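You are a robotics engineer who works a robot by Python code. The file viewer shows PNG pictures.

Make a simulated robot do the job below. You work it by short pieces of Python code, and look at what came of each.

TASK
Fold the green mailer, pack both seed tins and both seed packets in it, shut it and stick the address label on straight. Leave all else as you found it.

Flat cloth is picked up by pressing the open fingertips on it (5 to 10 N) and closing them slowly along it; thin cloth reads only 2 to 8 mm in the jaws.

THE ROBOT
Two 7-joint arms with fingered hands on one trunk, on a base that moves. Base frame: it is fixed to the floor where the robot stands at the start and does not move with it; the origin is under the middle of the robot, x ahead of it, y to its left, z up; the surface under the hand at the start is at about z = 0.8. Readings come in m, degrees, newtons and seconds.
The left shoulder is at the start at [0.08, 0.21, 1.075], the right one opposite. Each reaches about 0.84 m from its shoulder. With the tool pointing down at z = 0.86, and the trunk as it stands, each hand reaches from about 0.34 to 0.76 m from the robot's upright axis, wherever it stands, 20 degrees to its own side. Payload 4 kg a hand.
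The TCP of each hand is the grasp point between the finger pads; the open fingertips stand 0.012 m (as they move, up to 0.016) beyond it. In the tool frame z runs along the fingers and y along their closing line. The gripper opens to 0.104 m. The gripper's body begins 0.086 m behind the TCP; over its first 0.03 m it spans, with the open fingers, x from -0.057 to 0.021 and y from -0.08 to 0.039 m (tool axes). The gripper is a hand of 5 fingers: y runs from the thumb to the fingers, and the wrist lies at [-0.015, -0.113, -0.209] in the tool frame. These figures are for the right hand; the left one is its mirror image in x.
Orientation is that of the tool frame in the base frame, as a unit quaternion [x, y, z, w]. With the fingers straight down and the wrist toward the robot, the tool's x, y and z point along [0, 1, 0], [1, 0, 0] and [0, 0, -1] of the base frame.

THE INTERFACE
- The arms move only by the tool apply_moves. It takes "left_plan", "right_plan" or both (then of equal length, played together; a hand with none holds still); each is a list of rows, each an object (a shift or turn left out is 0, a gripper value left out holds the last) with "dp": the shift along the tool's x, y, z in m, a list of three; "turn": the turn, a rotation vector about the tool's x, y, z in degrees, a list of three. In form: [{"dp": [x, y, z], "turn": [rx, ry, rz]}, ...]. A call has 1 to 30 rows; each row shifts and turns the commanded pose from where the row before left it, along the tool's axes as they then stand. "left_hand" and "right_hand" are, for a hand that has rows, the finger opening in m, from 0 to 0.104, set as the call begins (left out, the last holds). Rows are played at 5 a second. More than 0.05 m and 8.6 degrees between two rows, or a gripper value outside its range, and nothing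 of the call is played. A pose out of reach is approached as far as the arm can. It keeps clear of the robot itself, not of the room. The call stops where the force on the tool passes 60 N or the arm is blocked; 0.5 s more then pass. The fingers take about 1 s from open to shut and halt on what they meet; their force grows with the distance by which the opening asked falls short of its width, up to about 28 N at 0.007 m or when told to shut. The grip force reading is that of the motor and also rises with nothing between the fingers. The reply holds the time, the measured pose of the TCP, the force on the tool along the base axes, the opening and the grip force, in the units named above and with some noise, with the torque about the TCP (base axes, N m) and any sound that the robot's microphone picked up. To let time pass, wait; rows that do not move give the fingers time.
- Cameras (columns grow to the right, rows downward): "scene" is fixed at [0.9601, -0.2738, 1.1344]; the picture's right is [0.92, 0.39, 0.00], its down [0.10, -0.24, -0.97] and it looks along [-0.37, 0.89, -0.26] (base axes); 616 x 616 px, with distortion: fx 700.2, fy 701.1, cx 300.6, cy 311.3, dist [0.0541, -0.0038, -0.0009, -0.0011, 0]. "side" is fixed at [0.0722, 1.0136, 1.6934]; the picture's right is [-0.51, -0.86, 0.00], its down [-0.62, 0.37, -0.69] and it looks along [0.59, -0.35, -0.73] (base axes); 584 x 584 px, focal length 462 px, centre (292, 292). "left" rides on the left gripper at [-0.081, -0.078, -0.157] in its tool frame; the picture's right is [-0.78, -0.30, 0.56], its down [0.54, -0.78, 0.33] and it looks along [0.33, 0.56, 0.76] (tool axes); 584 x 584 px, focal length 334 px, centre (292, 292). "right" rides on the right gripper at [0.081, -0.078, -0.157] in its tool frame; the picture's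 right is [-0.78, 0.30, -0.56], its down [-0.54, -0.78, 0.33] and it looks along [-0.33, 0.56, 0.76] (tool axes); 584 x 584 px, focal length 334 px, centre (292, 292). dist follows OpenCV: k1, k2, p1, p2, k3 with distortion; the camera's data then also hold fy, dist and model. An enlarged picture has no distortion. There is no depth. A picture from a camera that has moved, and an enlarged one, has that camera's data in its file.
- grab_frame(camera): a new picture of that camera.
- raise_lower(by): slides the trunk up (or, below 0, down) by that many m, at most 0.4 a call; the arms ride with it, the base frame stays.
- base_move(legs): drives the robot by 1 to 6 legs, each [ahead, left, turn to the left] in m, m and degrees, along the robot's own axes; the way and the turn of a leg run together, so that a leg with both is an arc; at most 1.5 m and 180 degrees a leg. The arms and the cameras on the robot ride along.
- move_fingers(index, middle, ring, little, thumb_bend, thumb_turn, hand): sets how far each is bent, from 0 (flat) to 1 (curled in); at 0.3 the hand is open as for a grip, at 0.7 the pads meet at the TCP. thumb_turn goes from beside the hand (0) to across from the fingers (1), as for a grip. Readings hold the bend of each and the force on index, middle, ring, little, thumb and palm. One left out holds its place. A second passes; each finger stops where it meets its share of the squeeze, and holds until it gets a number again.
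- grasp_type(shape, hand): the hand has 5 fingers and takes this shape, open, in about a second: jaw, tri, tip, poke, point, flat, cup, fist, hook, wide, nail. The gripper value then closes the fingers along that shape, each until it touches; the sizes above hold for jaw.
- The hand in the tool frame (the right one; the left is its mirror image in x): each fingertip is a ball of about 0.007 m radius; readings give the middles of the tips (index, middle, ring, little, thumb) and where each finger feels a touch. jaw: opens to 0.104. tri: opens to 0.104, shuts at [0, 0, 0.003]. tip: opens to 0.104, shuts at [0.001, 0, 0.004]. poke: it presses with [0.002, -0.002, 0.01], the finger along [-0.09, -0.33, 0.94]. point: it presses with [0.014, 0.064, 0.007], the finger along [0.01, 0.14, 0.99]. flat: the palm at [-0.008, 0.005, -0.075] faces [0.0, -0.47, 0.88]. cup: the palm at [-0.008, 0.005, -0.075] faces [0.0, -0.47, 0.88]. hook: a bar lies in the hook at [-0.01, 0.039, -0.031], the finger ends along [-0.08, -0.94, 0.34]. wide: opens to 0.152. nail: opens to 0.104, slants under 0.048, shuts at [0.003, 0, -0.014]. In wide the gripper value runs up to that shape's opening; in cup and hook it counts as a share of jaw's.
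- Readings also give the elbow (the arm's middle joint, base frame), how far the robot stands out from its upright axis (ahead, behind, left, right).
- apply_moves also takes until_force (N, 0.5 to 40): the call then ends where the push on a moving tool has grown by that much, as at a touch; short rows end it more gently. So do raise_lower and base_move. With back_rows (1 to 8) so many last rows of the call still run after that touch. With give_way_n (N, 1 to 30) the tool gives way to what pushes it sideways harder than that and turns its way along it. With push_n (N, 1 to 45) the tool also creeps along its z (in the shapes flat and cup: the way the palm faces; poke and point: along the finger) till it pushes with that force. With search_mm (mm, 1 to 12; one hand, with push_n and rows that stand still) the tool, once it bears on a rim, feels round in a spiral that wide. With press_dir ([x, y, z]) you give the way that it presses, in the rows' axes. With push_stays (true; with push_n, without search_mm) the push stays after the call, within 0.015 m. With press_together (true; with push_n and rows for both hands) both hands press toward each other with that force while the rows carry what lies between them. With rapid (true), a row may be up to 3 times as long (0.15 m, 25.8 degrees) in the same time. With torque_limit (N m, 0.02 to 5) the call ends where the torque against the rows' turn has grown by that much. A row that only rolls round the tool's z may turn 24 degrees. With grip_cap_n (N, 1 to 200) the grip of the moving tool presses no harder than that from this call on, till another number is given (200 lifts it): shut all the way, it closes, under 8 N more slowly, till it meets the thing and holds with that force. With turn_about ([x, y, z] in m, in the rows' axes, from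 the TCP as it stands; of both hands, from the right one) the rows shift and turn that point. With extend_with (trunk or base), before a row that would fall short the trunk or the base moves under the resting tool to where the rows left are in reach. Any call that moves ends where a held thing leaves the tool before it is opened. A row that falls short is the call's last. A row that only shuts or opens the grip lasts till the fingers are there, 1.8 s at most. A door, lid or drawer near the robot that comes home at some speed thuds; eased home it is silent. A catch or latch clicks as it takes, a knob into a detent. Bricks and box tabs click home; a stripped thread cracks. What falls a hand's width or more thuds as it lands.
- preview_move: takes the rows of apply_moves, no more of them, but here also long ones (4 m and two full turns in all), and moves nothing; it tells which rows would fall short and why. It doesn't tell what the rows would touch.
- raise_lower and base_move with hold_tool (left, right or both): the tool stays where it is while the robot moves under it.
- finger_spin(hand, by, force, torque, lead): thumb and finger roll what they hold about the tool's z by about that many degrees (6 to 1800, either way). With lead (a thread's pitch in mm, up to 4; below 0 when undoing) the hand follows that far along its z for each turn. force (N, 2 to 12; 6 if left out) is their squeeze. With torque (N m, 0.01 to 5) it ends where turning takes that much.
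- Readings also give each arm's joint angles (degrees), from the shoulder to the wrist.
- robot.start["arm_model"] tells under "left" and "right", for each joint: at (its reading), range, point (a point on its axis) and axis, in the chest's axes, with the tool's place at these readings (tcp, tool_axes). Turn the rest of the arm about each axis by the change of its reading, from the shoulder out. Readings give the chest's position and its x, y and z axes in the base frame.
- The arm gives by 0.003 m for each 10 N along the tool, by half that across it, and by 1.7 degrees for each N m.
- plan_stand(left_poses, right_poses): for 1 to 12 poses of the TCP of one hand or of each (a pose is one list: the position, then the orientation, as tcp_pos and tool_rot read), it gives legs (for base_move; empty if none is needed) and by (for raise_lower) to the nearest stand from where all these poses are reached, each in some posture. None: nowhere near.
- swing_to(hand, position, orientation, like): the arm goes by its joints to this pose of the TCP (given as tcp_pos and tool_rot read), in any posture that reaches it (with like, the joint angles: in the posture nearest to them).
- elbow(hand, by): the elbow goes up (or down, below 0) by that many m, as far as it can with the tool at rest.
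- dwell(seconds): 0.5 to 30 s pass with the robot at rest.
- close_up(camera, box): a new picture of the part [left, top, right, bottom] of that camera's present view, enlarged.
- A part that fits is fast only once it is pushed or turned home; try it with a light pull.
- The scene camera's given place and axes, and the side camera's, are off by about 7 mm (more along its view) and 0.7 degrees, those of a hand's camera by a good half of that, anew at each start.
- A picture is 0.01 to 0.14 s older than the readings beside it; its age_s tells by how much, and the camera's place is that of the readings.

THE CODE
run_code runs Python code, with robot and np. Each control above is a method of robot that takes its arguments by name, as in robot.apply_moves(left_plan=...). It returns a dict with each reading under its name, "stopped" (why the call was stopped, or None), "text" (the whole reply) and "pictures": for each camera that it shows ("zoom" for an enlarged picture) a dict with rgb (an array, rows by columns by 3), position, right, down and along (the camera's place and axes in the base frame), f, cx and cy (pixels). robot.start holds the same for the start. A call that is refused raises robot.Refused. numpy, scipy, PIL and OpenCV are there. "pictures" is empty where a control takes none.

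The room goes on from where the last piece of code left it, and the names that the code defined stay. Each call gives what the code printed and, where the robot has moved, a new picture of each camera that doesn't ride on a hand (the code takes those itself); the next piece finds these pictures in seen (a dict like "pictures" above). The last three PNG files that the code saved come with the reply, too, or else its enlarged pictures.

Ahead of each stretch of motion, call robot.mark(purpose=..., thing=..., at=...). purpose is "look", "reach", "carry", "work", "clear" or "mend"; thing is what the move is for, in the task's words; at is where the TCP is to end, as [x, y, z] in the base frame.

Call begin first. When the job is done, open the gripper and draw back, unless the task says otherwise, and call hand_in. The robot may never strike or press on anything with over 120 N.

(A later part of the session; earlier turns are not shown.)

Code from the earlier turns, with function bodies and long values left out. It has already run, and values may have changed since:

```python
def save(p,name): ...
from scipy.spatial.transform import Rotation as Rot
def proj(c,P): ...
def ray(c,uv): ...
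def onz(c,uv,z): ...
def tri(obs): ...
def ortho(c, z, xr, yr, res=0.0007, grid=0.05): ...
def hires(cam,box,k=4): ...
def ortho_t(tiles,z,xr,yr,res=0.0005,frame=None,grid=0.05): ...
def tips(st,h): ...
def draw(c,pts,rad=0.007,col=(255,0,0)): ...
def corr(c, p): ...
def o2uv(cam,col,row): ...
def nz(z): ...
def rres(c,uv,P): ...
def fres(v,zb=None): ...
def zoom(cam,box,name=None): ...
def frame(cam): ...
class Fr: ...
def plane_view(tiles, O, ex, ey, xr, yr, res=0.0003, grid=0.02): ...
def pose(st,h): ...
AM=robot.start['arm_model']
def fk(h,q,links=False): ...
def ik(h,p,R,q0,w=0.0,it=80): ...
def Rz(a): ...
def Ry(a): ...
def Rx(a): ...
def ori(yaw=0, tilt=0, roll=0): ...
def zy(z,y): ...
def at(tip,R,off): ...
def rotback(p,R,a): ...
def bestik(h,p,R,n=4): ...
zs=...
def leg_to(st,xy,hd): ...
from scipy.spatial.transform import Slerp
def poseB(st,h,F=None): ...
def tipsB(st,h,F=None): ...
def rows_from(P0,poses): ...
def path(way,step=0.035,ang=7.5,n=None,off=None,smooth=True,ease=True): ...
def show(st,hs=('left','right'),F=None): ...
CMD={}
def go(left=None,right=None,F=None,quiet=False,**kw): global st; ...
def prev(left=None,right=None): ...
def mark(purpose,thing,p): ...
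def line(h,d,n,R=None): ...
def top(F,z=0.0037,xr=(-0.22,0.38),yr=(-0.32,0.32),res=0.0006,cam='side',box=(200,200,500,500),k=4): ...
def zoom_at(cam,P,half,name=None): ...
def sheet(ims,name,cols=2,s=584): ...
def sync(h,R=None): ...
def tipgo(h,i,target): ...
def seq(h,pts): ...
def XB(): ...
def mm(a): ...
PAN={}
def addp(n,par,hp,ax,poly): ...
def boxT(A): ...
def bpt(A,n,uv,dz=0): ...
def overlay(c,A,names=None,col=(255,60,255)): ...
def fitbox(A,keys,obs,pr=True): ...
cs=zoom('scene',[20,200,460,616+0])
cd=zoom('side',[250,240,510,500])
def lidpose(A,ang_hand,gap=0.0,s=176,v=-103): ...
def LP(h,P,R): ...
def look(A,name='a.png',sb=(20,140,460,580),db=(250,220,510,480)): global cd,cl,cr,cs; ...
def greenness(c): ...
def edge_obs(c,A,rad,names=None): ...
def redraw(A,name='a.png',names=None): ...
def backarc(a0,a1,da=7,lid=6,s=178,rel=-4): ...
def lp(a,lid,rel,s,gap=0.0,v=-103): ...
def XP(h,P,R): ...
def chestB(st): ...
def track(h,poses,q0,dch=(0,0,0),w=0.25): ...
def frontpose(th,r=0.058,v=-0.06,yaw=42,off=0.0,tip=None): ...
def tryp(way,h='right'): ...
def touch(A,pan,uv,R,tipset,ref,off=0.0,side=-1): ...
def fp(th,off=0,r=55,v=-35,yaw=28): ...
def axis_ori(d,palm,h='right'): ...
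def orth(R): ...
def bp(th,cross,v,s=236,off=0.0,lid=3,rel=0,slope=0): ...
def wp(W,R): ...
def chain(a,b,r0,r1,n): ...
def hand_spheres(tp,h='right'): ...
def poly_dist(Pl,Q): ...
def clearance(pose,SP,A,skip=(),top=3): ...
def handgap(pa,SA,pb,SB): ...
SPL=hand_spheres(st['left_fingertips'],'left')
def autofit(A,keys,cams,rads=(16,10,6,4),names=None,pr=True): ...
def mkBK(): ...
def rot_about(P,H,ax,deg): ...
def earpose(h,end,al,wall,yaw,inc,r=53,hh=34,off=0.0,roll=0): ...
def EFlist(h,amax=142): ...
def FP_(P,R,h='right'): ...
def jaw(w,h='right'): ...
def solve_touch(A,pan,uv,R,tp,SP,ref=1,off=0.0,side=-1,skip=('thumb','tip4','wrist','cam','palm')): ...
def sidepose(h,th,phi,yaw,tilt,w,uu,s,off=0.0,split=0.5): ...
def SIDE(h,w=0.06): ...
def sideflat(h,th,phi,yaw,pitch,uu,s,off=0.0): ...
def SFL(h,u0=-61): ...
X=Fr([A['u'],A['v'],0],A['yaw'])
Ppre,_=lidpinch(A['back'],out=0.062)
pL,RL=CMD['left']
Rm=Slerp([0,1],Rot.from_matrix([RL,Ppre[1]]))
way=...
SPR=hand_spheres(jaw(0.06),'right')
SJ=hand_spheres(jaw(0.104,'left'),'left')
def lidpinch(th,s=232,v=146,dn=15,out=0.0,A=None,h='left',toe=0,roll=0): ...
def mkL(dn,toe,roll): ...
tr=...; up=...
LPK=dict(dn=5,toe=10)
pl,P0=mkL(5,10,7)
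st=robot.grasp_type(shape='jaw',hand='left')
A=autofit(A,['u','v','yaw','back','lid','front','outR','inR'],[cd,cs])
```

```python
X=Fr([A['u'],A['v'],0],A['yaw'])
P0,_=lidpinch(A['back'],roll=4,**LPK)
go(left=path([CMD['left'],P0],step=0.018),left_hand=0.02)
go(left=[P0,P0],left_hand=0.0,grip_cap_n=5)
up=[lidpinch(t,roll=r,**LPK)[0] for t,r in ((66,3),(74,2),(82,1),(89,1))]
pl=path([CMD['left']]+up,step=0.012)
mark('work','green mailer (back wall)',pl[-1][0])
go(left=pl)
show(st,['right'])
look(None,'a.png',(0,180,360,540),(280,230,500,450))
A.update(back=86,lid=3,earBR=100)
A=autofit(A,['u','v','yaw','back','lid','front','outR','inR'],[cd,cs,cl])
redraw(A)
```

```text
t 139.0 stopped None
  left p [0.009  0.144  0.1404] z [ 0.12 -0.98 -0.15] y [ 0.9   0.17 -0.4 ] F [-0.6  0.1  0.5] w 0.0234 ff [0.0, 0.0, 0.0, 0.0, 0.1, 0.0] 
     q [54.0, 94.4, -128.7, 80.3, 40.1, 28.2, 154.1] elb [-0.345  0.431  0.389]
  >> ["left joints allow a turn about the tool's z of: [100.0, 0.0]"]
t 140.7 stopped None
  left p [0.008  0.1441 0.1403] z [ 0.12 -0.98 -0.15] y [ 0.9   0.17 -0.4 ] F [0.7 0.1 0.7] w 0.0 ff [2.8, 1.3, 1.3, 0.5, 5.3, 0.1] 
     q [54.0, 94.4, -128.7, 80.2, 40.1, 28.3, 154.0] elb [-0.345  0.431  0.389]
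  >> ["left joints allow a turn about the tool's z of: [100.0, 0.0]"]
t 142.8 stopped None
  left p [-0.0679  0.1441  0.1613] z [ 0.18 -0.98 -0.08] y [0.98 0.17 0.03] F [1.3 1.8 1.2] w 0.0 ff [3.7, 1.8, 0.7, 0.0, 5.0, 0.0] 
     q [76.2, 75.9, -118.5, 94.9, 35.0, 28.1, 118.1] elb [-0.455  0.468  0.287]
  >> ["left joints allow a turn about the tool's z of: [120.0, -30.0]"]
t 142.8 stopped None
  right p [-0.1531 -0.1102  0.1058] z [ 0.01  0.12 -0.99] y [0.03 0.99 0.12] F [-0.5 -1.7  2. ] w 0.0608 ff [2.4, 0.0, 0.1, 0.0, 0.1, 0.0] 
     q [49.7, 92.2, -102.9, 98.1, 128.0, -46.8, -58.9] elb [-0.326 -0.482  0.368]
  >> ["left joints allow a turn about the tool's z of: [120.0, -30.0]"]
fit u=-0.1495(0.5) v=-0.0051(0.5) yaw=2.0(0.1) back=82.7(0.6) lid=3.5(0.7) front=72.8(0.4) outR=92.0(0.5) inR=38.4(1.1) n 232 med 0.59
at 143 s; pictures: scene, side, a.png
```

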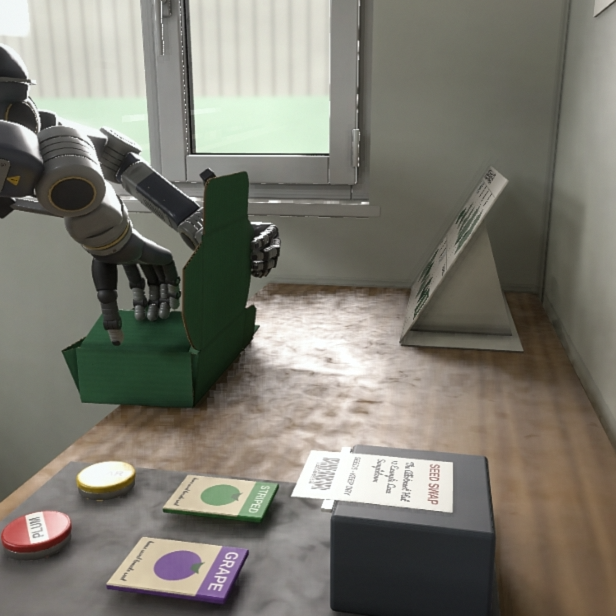

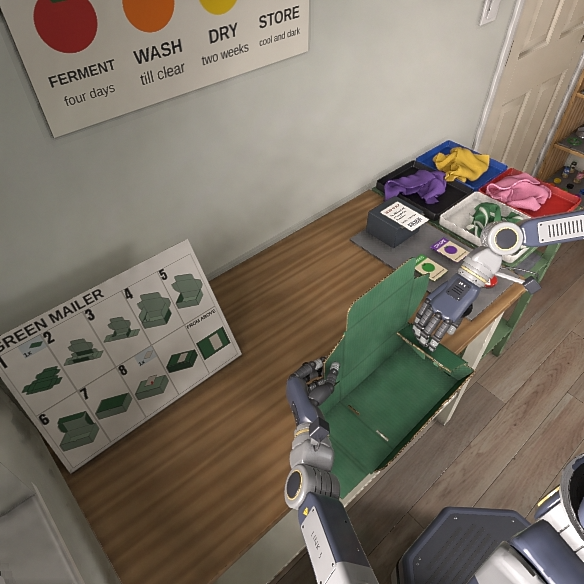

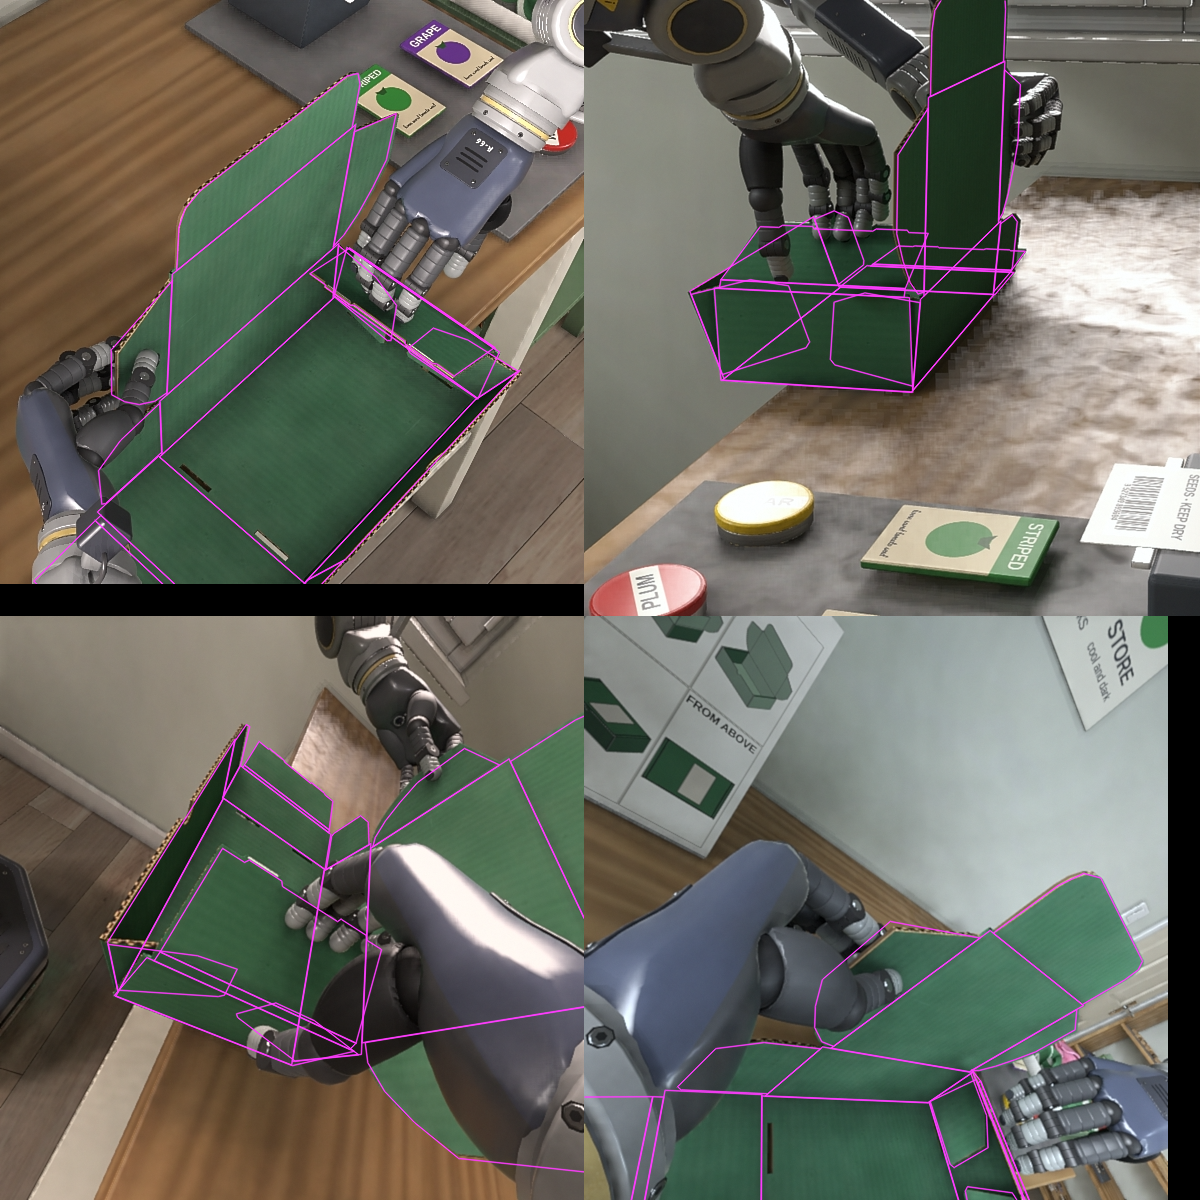

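```python
def lookR(keys=('u','v','yaw','back','front','outR','strR','inR'),extra=()):
    global A,zs
    zs=[zoom_at('left',X([0.02,-0.10,0.05]),90),zoom('right',(90,220,330,460)),zoom('side',(385,305,483,403)),zoom('scene',(50,285,240,475))]
    if keys: A=autofit(A,list(keys)+list(extra),zs,rads=(14,8,5))
    sheet(zs,'a.png')
    sheet([overlay(z,A,['base','front','back','outR','strR','inR','earBR','earFR']) for z in zs],'b.png')
A.update(earBR=112)
lookR(extra=('earBR',))
```

```text
fit u=-0.1488(0.4) v=-0.0055(0.2) yaw=1.6(0.2) back=82.8(0.3) front=71.7(0.3) outR=95.3(2.6) strR=17.5(27.4) inR=46.5(25.7) earBR=108.6(13.3) n 250 med 0.59
at 143 s; pictures: a.png, b.png
```

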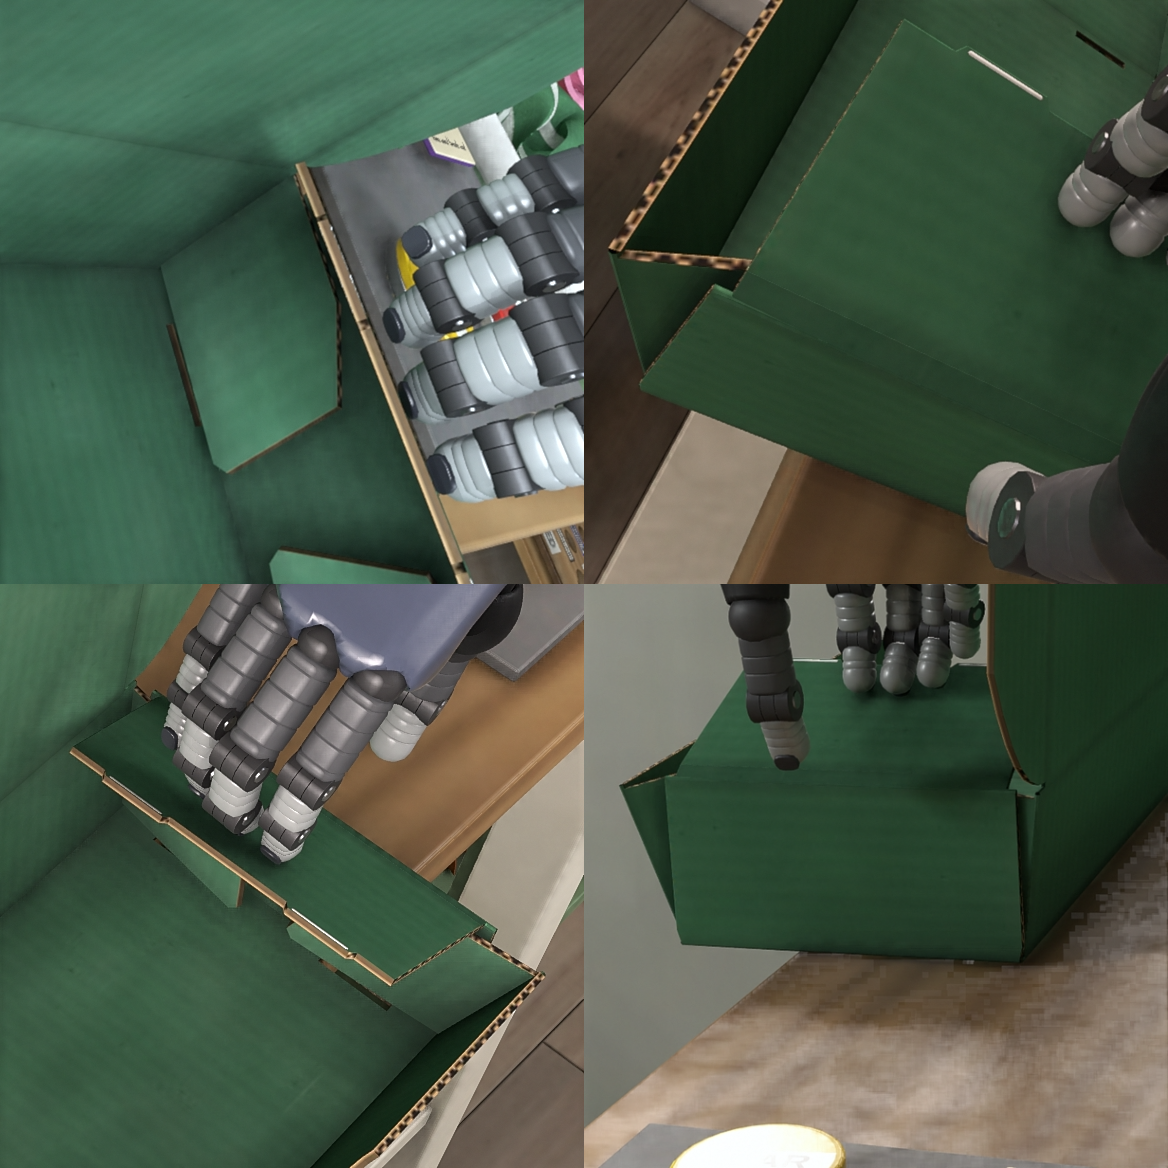

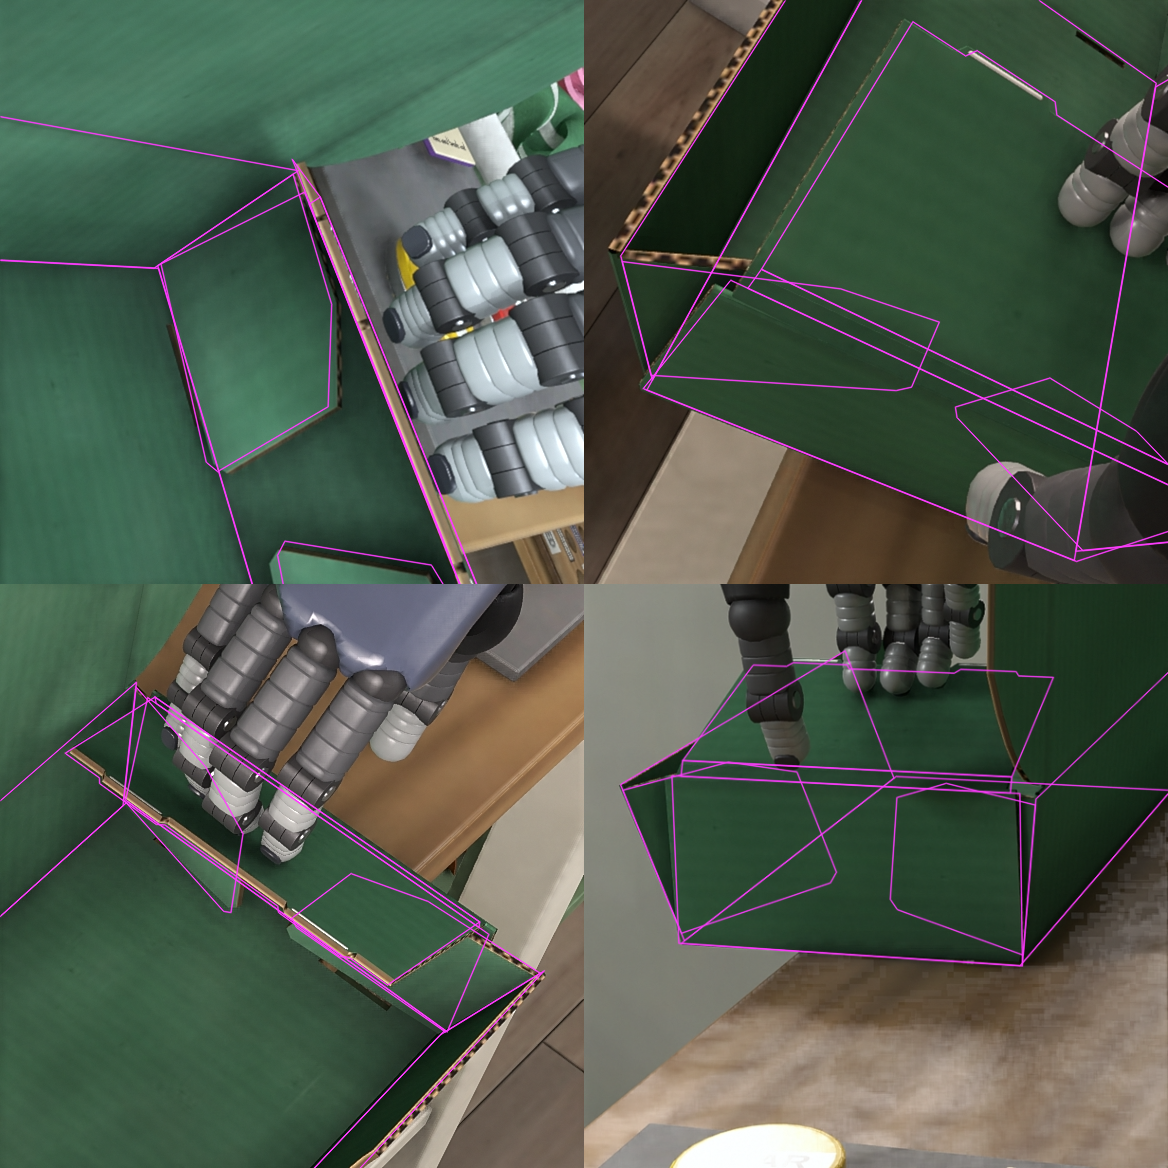

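```python
A.update(outR=92,strR=25,inR=38,earBR=106)
X=Fr([A['u'],A['v'],0],A['yaw'])
print(X.inv(tipsB(st,'right')))
SD=[sidepose('right',91,78,88,4,0.06,4,250),sidepose('right',90,95,88,1,0.06,4,249),sidepose('right',90,112,88,-1,0.06,4,248)]
for p,A2,SP in SD: print(X.inv(p[0]+jaw(0.06)[[0,1,4]]@p[1].T).round(4).tolist(),clearance(p,SP,A2,top=4))
pr=path([CMD['right']]+[e[0] for e in SD],step=0.005,off=jaw(0.06)[1],ease=False)
pl=line('left',[-0.005,0,0],len(pr))
mark('work','green mailer (right inner wall)',pr[-1][0])
go(left=pl,right=pr,until_force=6)
print(X.inv(tipsB(st,'right')))
A.update(strR=45,inR=60,outR=90)
lookR(keys=('u','v','yaw','back','front','outR','inR'))
```

```text
[[-0.0113 -0.0676  0.1063]
 [ 0.0054 -0.068   0.1061]
 [ 0.0231 -0.0684  0.1103]
 [ 0.0369 -0.0688  0.123 ]
 [-0.0101 -0.1419  0.0978]]
[[-0.0127, -0.0617, 0.0971], [0.0037, -0.0612, 0.0971], [-0.0096, -0.136, 0.0929]] ['tip1-inR 0', 'tip4-strR 19', 'tip4-outR 19', 'tip4-earFR 24']
[[-0.0127, -0.0602, 0.0818], [0.0037, -0.0597, 0.0817], [-0.0095, -0.1346, 0.0815]] ['tip1-inR 0', 'tip4-strR 10', 'tip4-outR 10', 'tip4-earFR 18']
[[-0.0127, -0.0618, 0.0657], [0.0038, -0.0612, 0.0655], [-0.0095, -0.1361, 0.0679]] ['tip0-inR 0', 'tip4-outR 10', 'thumb-strR 11', 'tip4-earFR 16']
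t 144.4 stopped stopped in row 5 (right hand): the force on the tool changed by as much as was asked; the commanded pose now lies on the row's line, as far along as the tool got
  left p [-0.068   0.1441  0.1598] z [ 0.18 -0.98 -0.08] y [0.98 0.18 0.03] F [1.2 1.9 0.2] w 0.0 ff [3.5, 1.7, 1.2, 0.1, 5.7, 0.0] 
     q [76.3, 75.8, -118.6, 95.2, 34.9, 28.0, 118.0] elb [-0.453  0.471  0.289]
  right p [-0.1517 -0.1046  0.0947] z [ 0.    0.05 -1.  ] y [0.01 1.   0.05] F [ 1.  -0.9  2.6] w 0.0613 ff [0.6, 1.7, 0.1, 0.0, 0.1, 0.0] 
     q [45.5, 94.7, -105.2, 97.1, 126.3, -46.1, -55.9] elb [-0.305 -0.463  0.381]
  >> ["left joints allow a turn about the tool's z of: [120.0, -30.0]", "right joints allow a turn about the tool's z of: [10.0, -150.0]", "stopped in row 5 (right hand): the force on the tool changed by as much as was asked; the commanded pose now lies on the row's line, as far along as the tool got"]
[[-0.0098 -0.0597  0.0931]
 [ 0.0073 -0.0631  0.0925]
 [ 0.0242 -0.062   0.0964]
 [ 0.038  -0.0613  0.109 ]
 [-0.0078 -0.1368  0.0894]]
fit u=-0.1497(0.6) v=-0.0079(0.4) yaw=1.7(0.3) back=82.5(0.4) front=74.6(0.5) outR=148.4(11.8) inR=-68.3(41.6) n 183 med 0.47
dropped ['outR', 'inR']
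fit u=-0.1511(0.3) v=-0.0057(0.2) yaw=2.0(0.2) back=82.6(0.2) front=75.4(0.3) n 247 med 0.63
at 144 s; pictures: scene, side, a.png, b.png
```

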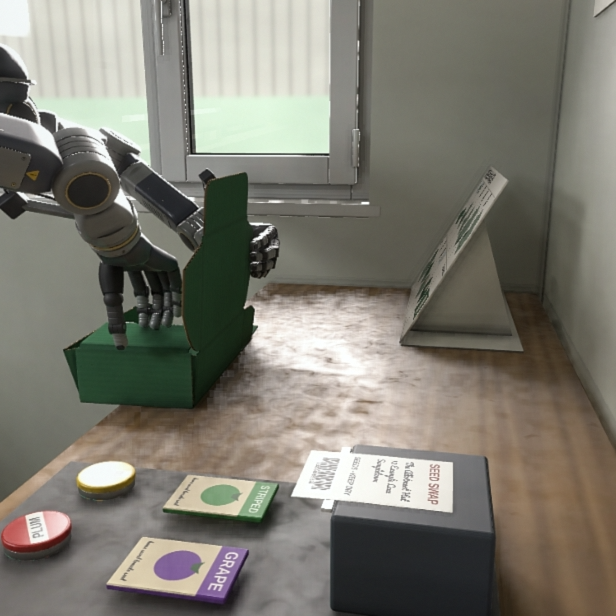

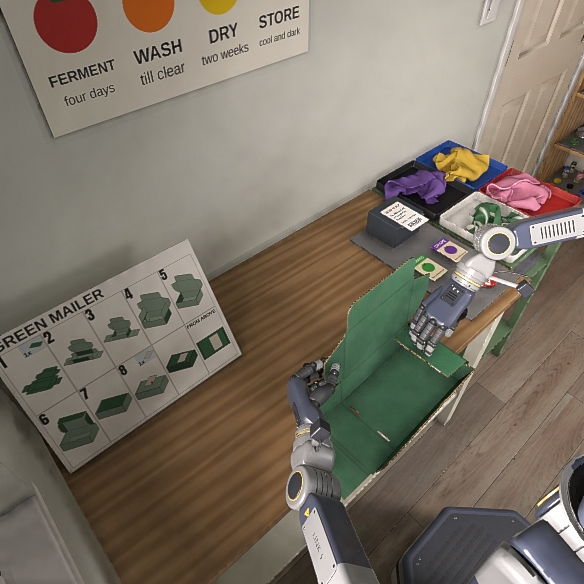

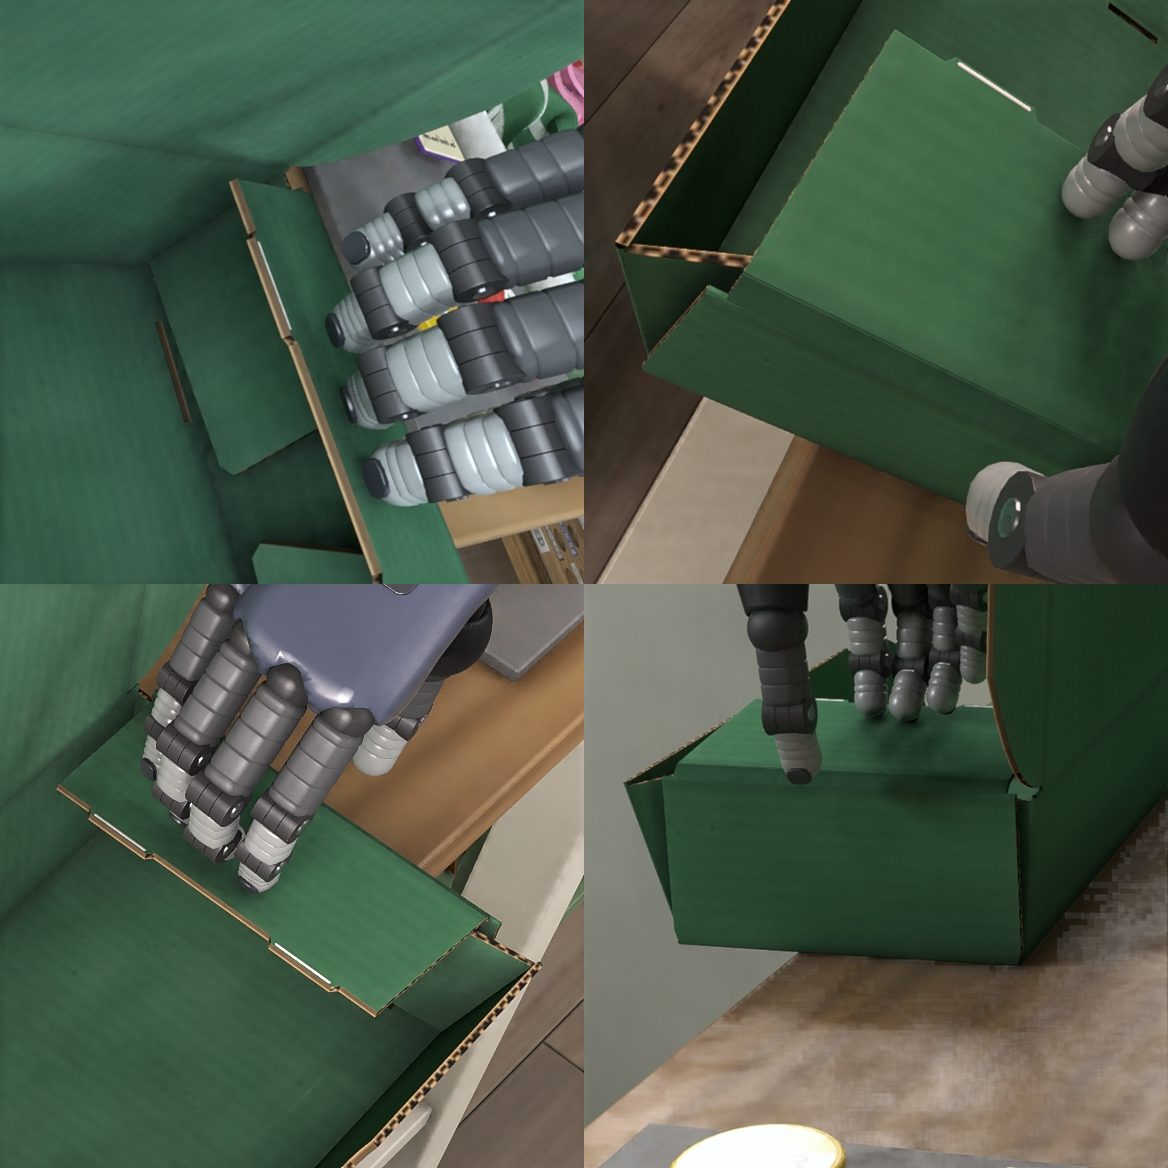

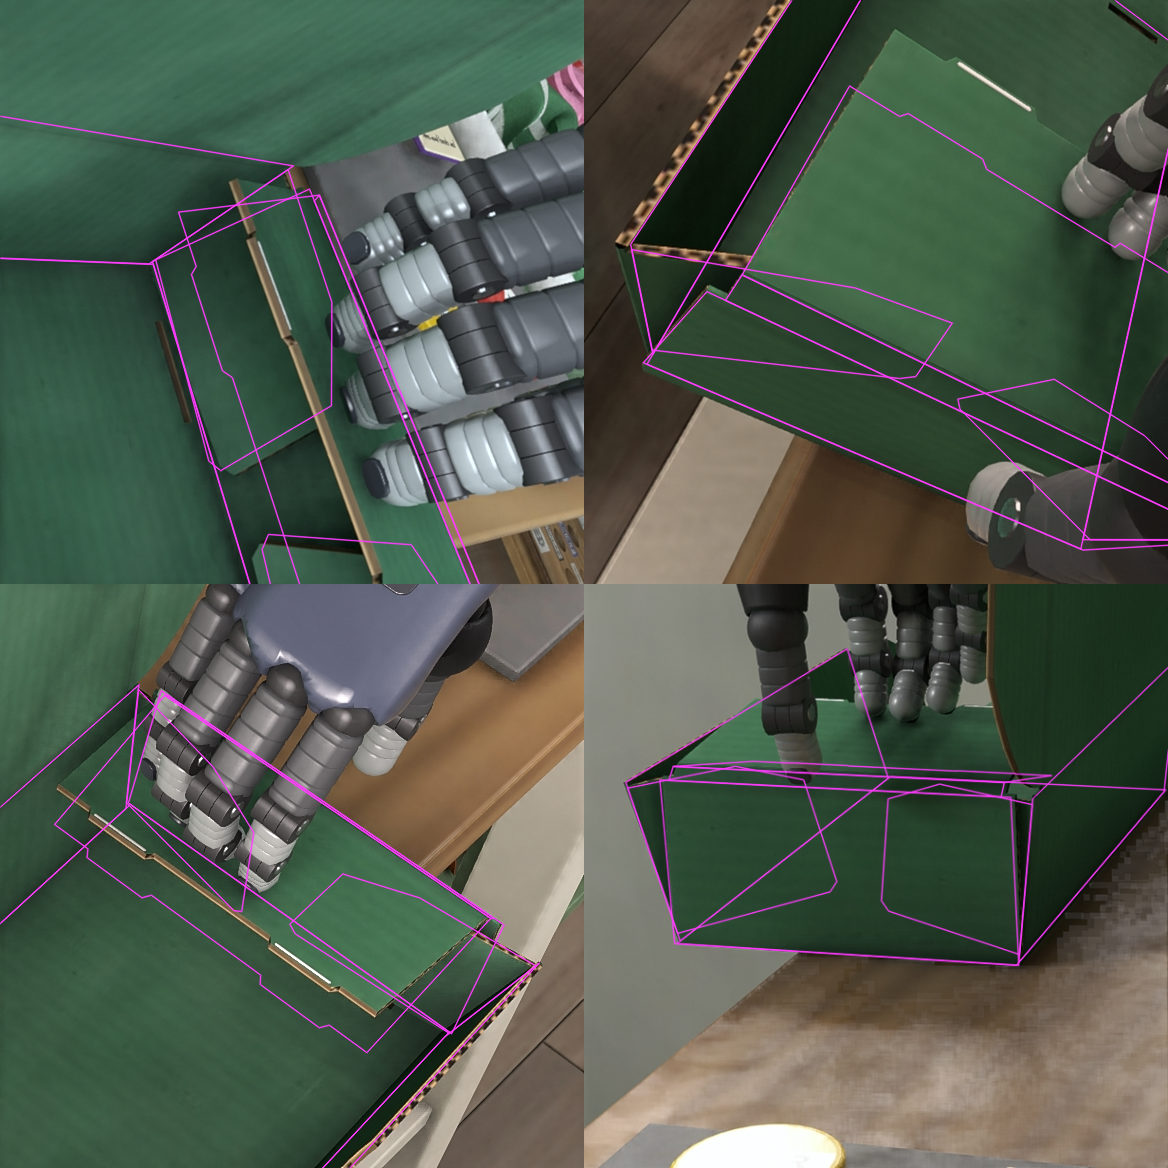

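```python
X=Fr([A['u'],A['v'],0],A['yaw'])
print(X.inv(tipsB(st,'right')))
SD=[sidepose('right',88,92,88,1,0.06,0,248),sidepose('right',88,108,88,-1,0.06,0,248),sidepose('right',89,120,88,-2,0.06,0,248)]
for p,A2,SP in SD: print(X.inv(p[0]+jaw(0.06)[[0,1,4]]@p[1].T).round(4).tolist(),clearance(p,SP,A2,top=4))
pr=path([CMD['right']]+[e[0] for e in SD],step=0.0022,off=jaw(0.06)[1],ease=False)
print(len(pr))
mark('work','green mailer (right inner wall)',pr[-1][0])
go(right=pr,until_force=12)
print(X.inv(tipsB(st,'right')))
show(st,['left'])
A.update(strR=45,inR=60,outR=90)
lookR(keys=('u','v','yaw','back','front'))
```

```text
[[-0.0078 -0.0596  0.0931]
 [ 0.0092 -0.063   0.0925]
 [ 0.0261 -0.0621  0.0964]
 [ 0.0399 -0.0614  0.109 ]
 [-0.0063 -0.1367  0.0894]]
[[-0.0167, -0.0645, 0.0867], [-0.0003, -0.064, 0.0866], [-0.0136, -0.1389, 0.0864]] ['tip1-inR 0', 'tip4-strR 14', 'tip4-outR 14', 'tip4-earFR 21']
[[-0.0167, -0.0636, 0.0714], [-0.0002, -0.063, 0.0713], [-0.0135, -0.1379, 0.0737]] ['tip1-inR 0', 'tip4-outR 9', 'tip4-strR 10', 'tip4-earFR 15']
[[-0.0166, -0.0646, 0.0592], [-0.0002, -0.0641, 0.059], [-0.0135, -0.1389, 0.0628]] ['tip0-inR 0', 'tip4-outR 11', 'thumb-strR 13', 'tip4-earFR 16']
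19
t 147.2 stopped stopped in row 12 (right hand): the force on the tool changed by as much as was asked; the commanded pose now lies on the row's line, as far along as the tool got
  right p [-0.1577 -0.1041  0.0896] z [ 0.    0.01 -1.  ] y [-0.    1.    0.01] F [ 0.2 -1.   5.1] w 0.0585 ff [0.0, 4.6, 0.0, 0.1, 0.1, 0.0] 
     q [44.5, 95.7, -106.1, 98.5, 123.9, -45.7, -53.3] elb [-0.305 -0.461  0.387]
  >> ["right joints allow a turn about the tool's z of: [10.0, -150.0]", "stopped in row 12 (right hand): the force on the tool changed by as much as was asked; the commanded pose now lies on the row's line, as far along as the tool got"]
[[-0.0161 -0.0624  0.0869]
 [ 0.0027 -0.0623  0.0859]
 [ 0.0196 -0.061   0.0898]
 [ 0.0334 -0.0596  0.1024]
 [-0.0118 -0.1363  0.0859]]
t 147.2 stopped stopped in row 12 (right hand): the force on the tool changed by as much as was asked; the commanded pose now lies on the row's line, as far along as the tool got
  left p [-0.0679  0.1441  0.1597] z [ 0.18 -0.98 -0.09] y [0.98 0.17 0.03] F [-0.1  0.2 -1.3] w 0.0 ff [3.7, 1.4, 0.8, 0.2, 5.4, 0.0] 
     q [76.3, 75.8, -118.6, 95.2, 35.0, 27.9, 118.1] elb [-0.453  0.471  0.289]
  >> ["right joints allow a turn about the tool's z of: [10.0, -150.0]", "stopped in row 12 (right hand): the force on the tool changed by as much as was asked; the commanded pose now lies on the row's line, as far along as the tool got"]
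fit u=-0.1528(0.3) v=-0.0055(0.3) yaw=1.8(0.2) back=82.3(0.3) front=76.6(0.3) n 264 med 0.62
at 147 s; pictures: scene, side, a.png, b.png
```

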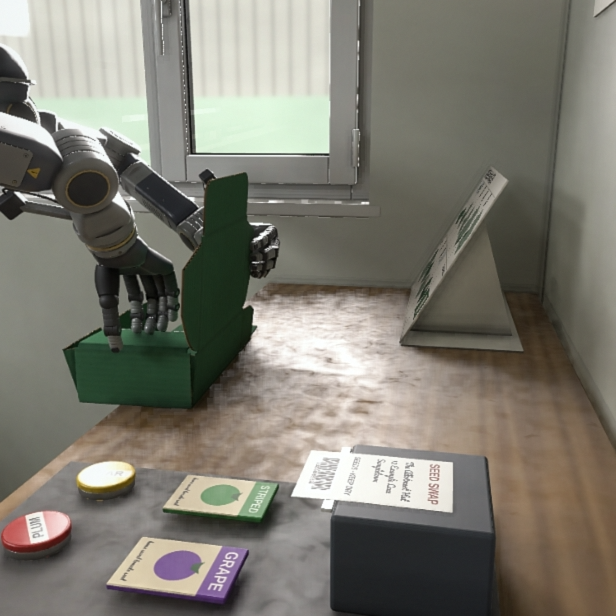

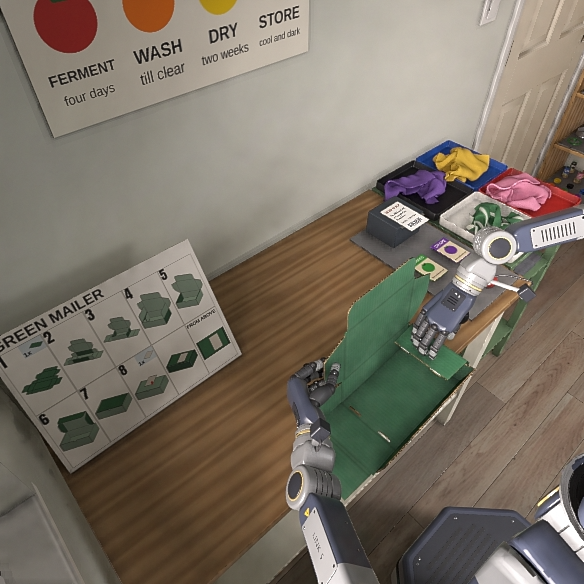

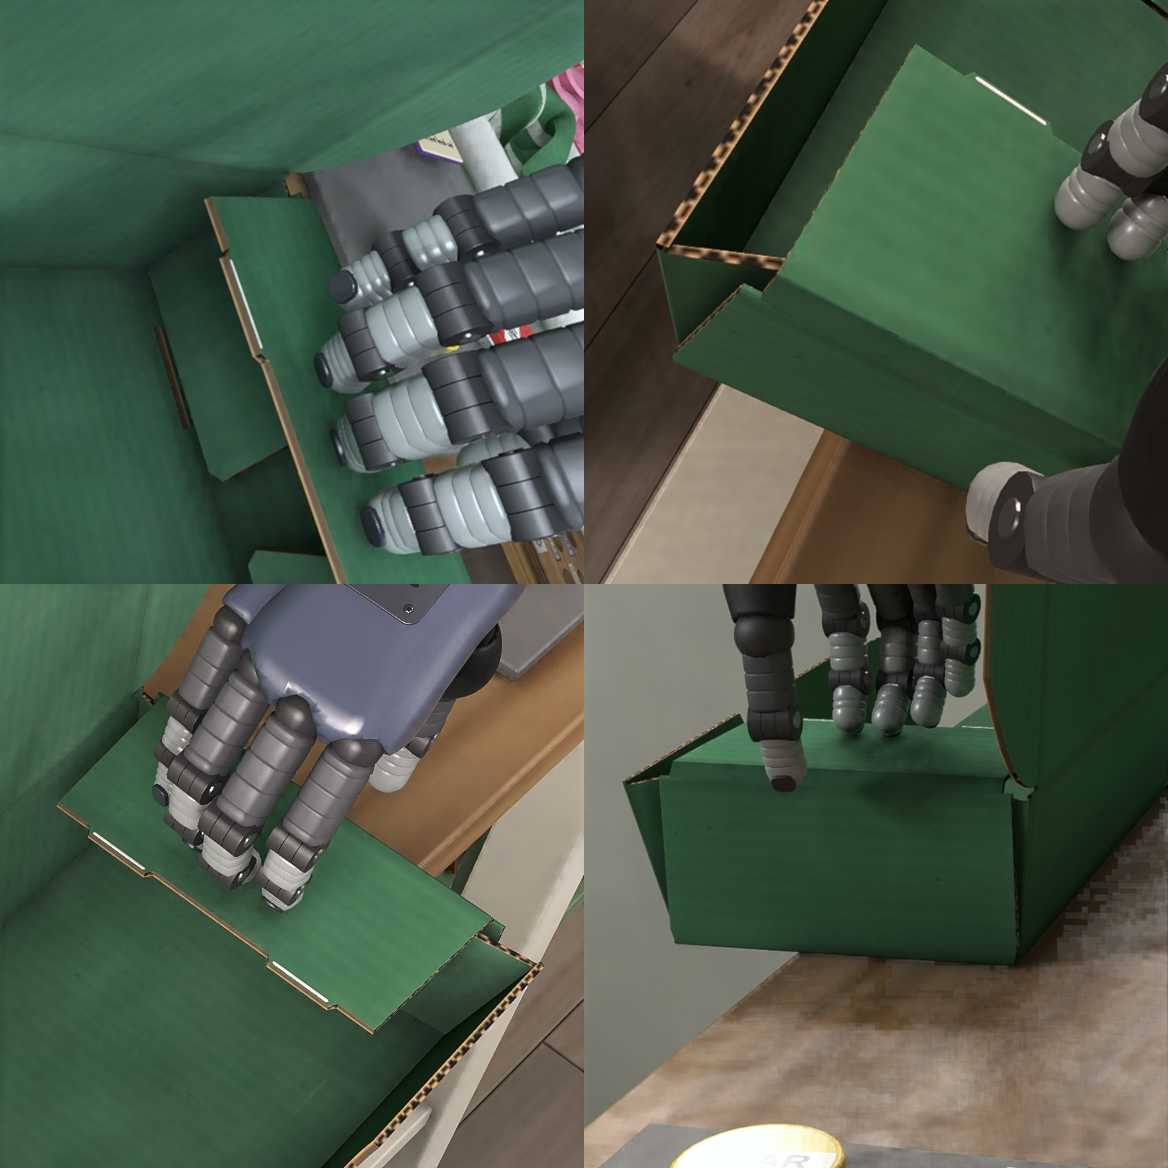

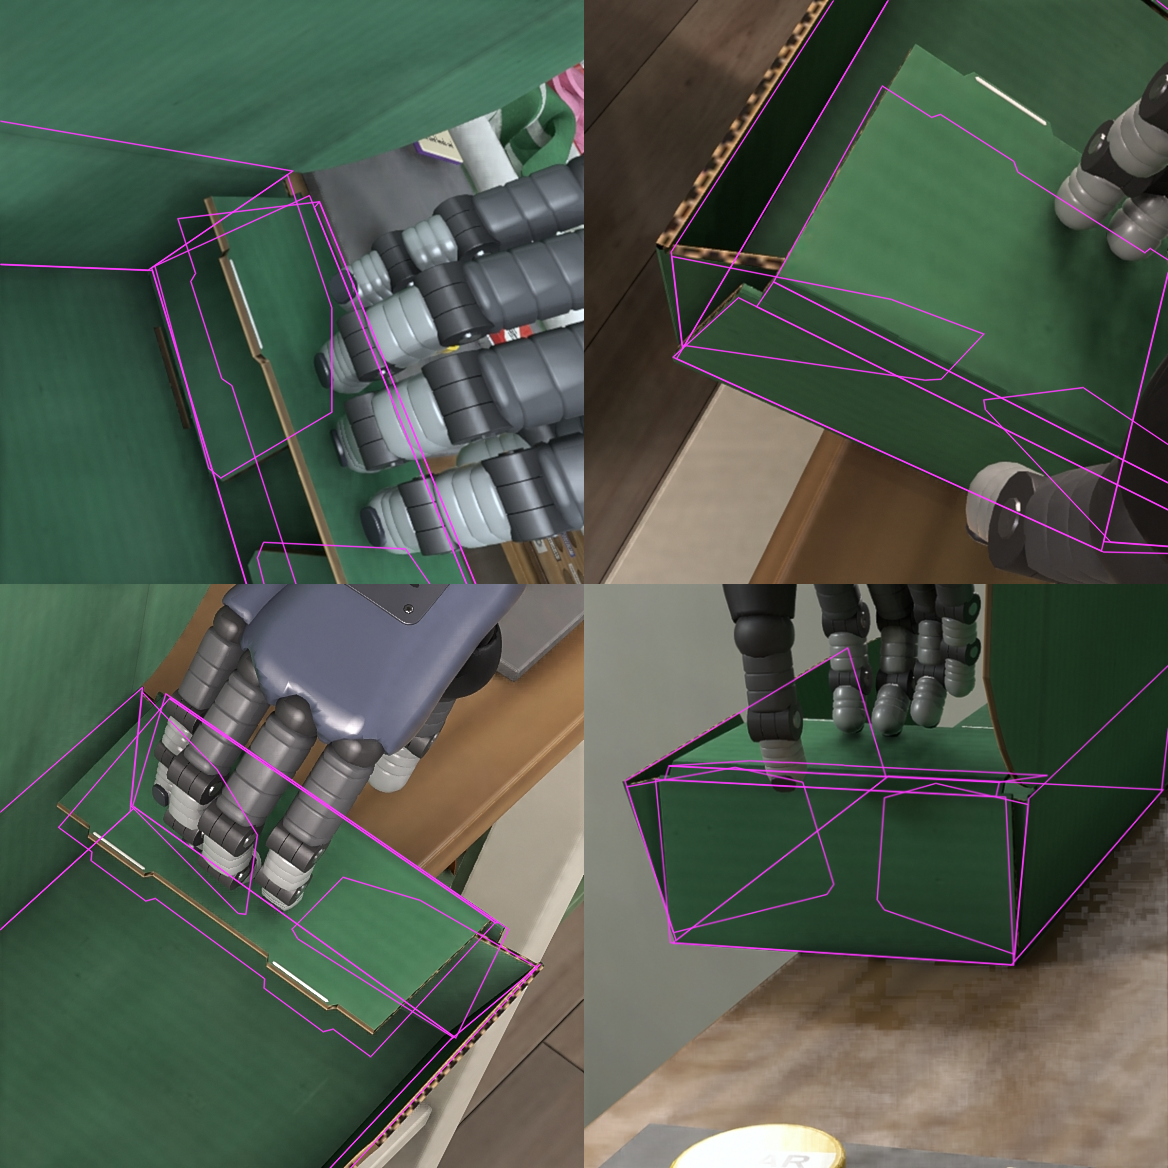

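```python
A.update(outR=92,strR=12,inR=78,earFR=106,earBR=104)
X=Fr([A['u'],A['v'],0],A['yaw'])
def MP(P,yaw,tilt,w,roll=0,h='right'):
    R=X.R@ori(yaw,tilt,roll); return (X(P)-R@jaw(w,h)[1],R)
def thumbpose(phi,yaw,tilt,w,s,roll=0,th=90,fr=88,split=0.5):
    A2=dict(A,outR=th,strR=phi*split,inR=phi*(1-split),front=fr,back=87,earFR=92,earBR=92)
    R=X.R@ori(yaw,tilt,roll); tp=jaw(w); SP=hand_spheres(tp,'right')
    p,_=solve_touch(A2,'inR',(0,-s),R,tp,SP)
    Rn,t=boxT(A2)['front']; S,lab=SP; k=np.isin(lab,['thumb','tip4']); S=S[k]
    for d in np.arange(-0.07,0.06,0.0005):
        q=p+X.R@[d,0,0]
        if (poly_dist((S[:,:3]@R.T+q-t)@Rn,PAN['front'][3])-S[:,3]).min()<=0: break
    return (q,R),A2,SP
T=[MP([-0.003,-0.060,0.091],74,-1,0.085),MP([-0.014,-0.058,0.091],48,0,0.085),MP([-0.018,-0.057,0.091],35,5,0.085),MP([-0.018,-0.057,0.092],33,17,0.085)]
S85=hand_spheres(jaw(0.085),'right'); SLj=hand_spheres(jaw(0.003,'left'),'left')
pr=path([CMD['right']]+T,step=0.02,ang=6,off=jaw(0.085)[1])
A1=dict(A,inR=72)
for p in pr: print(X.inv(p[0]+jaw(0.085)[[1,4]]@p[1].T).round(3).tolist(),clearance(p,S85,A1,top=3),handgap(p,S85,CMD['left'],SLj))
TP=[thumbpose(88,33,21,0.06,252),thumbpose(105,34,15,0.06,254,roll=-5),thumbpose(125,36,6,0.06,256,roll=-8),thumbpose(150,38,-2,0.06,256,roll=-10)]
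for p,A2,SP in TP: print(X.inv(p[0]+jaw(0.06)@p[1].T).round(3).tolist(),clearance(p,SP,A2,top=5))
for back in (0.10,0.14,0.18):
    tr=track('right',[CMD['right']]*3+pr+[e[0] for e in TP],st['right_joint angles'],dch=(-back,0,0))
    tl=track('left',[CMD['left']]*3,st['left_joint angles'],dch=(-back,0,0))
    print(back,'left',tl[-1][0].round(0),tl[-1][1])
    for q,e,m,el in [tr[2]]+tr[-5:]: print('  ',q.round(0),round(e,4),round(m),el.round(3))
```

```text
[[0.003, -0.052, 0.088], [-0.017, -0.151, 0.089]] ['tip1-inR -5', 'tip4-strR 29', 'tip4-outR 30'] prox2/tip4 179
[[-0.0, -0.058, 0.09], [-0.029, -0.154, 0.092]] ['tip1-inR -2', 'tip4-strR 33', 'tip4-outR 34'] prox2/tip4 186
[[-0.003, -0.06, 0.091], [-0.041, -0.153, 0.094]] ['tip1-inR -1', 'tip4-strR 33', 'tip4-outR 34'] prox2/tip4 190
[[-0.005, -0.06, 0.091], [-0.052, -0.149, 0.094]] ['tip1-inR -1', 'tip4-strR 29', 'tip4-outR 31'] prox2/tip4 192
[[-0.008, -0.059, 0.091], [-0.063, -0.143, 0.093]] ['tip1-inR -1', 'tip4-strR 24', 'tip4-outR 26'] prox1/tip4 193
[[-0.01, -0.059, 0.091], [-0.073, -0.137, 0.093]] ['tip1-inR -1', 'tip4-strR 19', 'tip4-outR 21'] prox1/tip4 194
[[-0.013, -0.058, 0.091], [-0.082, -0.13, 0.093]] ['tip1-inR -1', 'tip4-strR 16', 'tip4-outR 18'] prox1/tip4 195
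[[-0.015, -0.058, 0.091], [-0.091, -0.123, 0.091]] ['tip1-inR -1', 'tip4-front 15', 'tip4-earFR 17'] prox1/tip4 196
[[-0.017, -0.057, 0.091], [-0.098, -0.115, 0.088]] ['tip1-inR -1', 'tip4-front 12', 'tip4-earFR 14'] prox1/tip4 198
[[-0.018, -0.057, 0.091], [-0.104, -0.107, 0.085]] ['tip0-inR -1', 'tip4-front 12', 'tip4-earFR 15'] prox0/tip4 200
[[-0.018, -0.057, 0.091], [-0.105, -0.104, 0.077]] ['tip0-inR -1', 'tip4-front 8', 'tip4-earFR 13'] prox0/tip4 202
[[-0.018, -0.057, 0.092], [-0.105, -0.102, 0.068]] ['tip0-inR -1', 'tip4-front 6', 'tip4-earFR 12'] prox0/tip4 205
[[-0.018, -0.057, 0.092], [-0.104, -0.1, 0.064]] ['tip0-inR -1', 'tip4-front 6', 'tip4-earFR 12'] prox0/tip4 207
[[-0.03, -0.045, 0.089], [-0.02, -0.058, 0.089], [-0.012, -0.072, 0.093], [-0.007, -0.088, 0.106], [-0.085, -0.087, 0.063]] ['tip0-inR 0', 'tip4-front 0', 'thumb-earFR 19', 'thumb-strR 21', 'thumb-outR 22']
[[-0.027, -0.041, 0.069], [-0.018, -0.055, 0.071], [-0.009, -0.068, 0.076], [-0.005, -0.083, 0.091], [-0.084, -0.086, 0.051]] ['tip4-front 0', 'tip1-inR 0', 'thumb-earFR 20', 'thumb-strR 23', 'thumb-outR 23']
[[-0.027, -0.044, 0.049], [-0.017, -0.057, 0.051], [-0.008, -0.07, 0.057], [-0.002, -0.082, 0.073], [-0.084, -0.092, 0.043]] ['tip4-front 0', 'tip2-inR 0', 'thumb-earFR 16', 'tip4-outR 19', 'thumb-strR 20']
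[[-0.029, -0.056, 0.028], [-0.018, -0.068, 0.031], [-0.008, -0.08, 0.037], [0.001, -0.09, 0.054], [-0.084, -0.106, 0.033]] ['tip3-inR 0', 'tip4-front 0', 'tip4-earFR 4', 'tip4-outR 6', 'thumb-strR 13']
0.1 left [  58.   76. -113.   72.   34.   33.  128.] 2.0354677503527644e-16
   [ 32.  71. -74.  71.  97. -77. -56.] 0.0 38 [-0.375 -0.405  0.245]
   [ 55.  43. -88. 116.  30. -59.  20.] 0.0 31 [-0.502 -0.42   0.131]
   [ 57.  37. -88. 115.  27. -55.  15.] 0.0 32 [-0.522 -0.403  0.111]
   [ 48.  37. -83. 113.  22. -63.  15.] 0.0 34 [-0.5   -0.387  0.109]
   [ 40.  42. -80. 109.  26. -71.  15.] 0.0 38 [-0.464 -0.384  0.126]
   [ 37.  48. -80. 104.  31. -76.  14.] 0.0 39 [-0.439 -0.388  0.147]
0.14 left [  50.   76. -112.   62.   32.   35.  134.] 3.4505277391319235e-16
   [ 25.  72. -70.  58.  97. -79. -63.] 0.0 36 [-0.395 -0.378  0.252]
   [ 48.  45. -81. 108.  34. -57.  16.] 0.0 39 [-0.519 -0.411  0.136]
   [ 49.  40. -80. 107.  31. -53.  12.] 0.0 40 [-0.534 -0.396  0.117]
   [ 42.  41. -77. 105.  26. -60.  13.] 0.0 42 [-0.513 -0.384  0.12 ]
   [ 35.  46. -75. 100.  30. -68.  13.] 0.0 47 [-0.48 -0.38  0.14]
   [ 32.  51. -76.  96.  35. -72.  11.] 0.0 43 [-0.459 -0.381  0.16 ]
0.18 left [  42.   75. -109.   49.   29.   39.  140.] 2.565814350838961e-16
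   [ 17.  75. -65.  43.  96. -81. -70.] 0.0 34 [-0.415 -0.343  0.263]
   [ 42.  48. -75. 100.  38. -55.  12.] 0.0 47 [-0.535 -0.401  0.144]
   [ 42.  43. -73.  99.  36. -50.   9.] 0.0 48 [-0.547 -0.39   0.129]
   [ 36.  45. -72.  96.  30. -57.  11.] 0.0 51 [-0.527 -0.379  0.134]
   [ 31.  50. -72.  91.  34. -64.  10.] 0.0 51 [-0.498 -0.373  0.155]
   [ 28.  55. -73.  86.  39. -69.   7.] 0.0 46 [-0.479 -0.371  0.173]
at 147 s; pictures: none, as the robot has not moved
```

```python
for back in (0.0,0.05):
    tr=track('right',[CMD['right']]*3+pr+[e[0] for e in TP],st['right_joint angles'],dch=(-back,0,0))
    for q,e,m,el in [tr[2]]+tr[-5:]: print('  ',q.round(0),round(e,4),round(m),el.round(3))
print(AM['right']['range'])
print(tryp(pr+path([pr[-1]]+[e[0] for e in TP],step=0.02)))
print(st['stands out'], st['robot x, y, heading'])
```

```text
[ 46.  69. -82.  98.  94. -71. -43.] 0.0 44 [-0.323 -0.454  0.239]
   [  66.   54. -114.  135.   13.  -59.   45.] 0.0 12 [-0.42  -0.475  0.18 ]
   [  68.   54. -118.  133.    6.  -53.   49.] 0.0 14 [-0.425 -0.477  0.182]
   [  58.   52. -113.  131.    8.  -64.   46.] 0.0 16 [-0.393 -0.455  0.171]
   [  50.   52. -105.  127.   18.  -74.   40.] 0.0 20 [-0.362 -0.437  0.172]
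   [  45.   55. -102.  123.   26.  -78.   36.] 0.0 24 [-0.342 -0.432  0.184]
   [ 39.  69. -78.  85.  96. -74. -50.] 0.0 41 [-0.349 -0.432  0.241]
   [  63.   45. -100.  126.   23.  -59.   29.] 0.0 21 [-0.473 -0.443  0.143]
   [  66.   42. -103.  125.   19.  -54.   27.] 0.0 22 [-0.488 -0.437  0.132]
   [ 57.  40. -98. 123.  16. -64.  25.] 0.0 24 [-0.465 -0.415  0.122]
   [ 47.  43. -91. 118.  21. -74.  23.] 0.0 29 [-0.43  -0.403  0.13 ]
   [ 43.  47. -89. 114.  28. -78.  21.] 0.0 33 [-0.405 -0.405  0.148]
[[-107.0, 107.0], [-66.0, 124.0], [-147.0, 147.0], [2.0, 147.0], [-164.0, 164.0], [-115.0, 115.0], [-172.0, 172.0]]
every row is in reach
[0.555, 0.27, 0.564, 0.505] [-0.0035, 0.4275, 11.1]
at 147 s; pictures: scene, side
```

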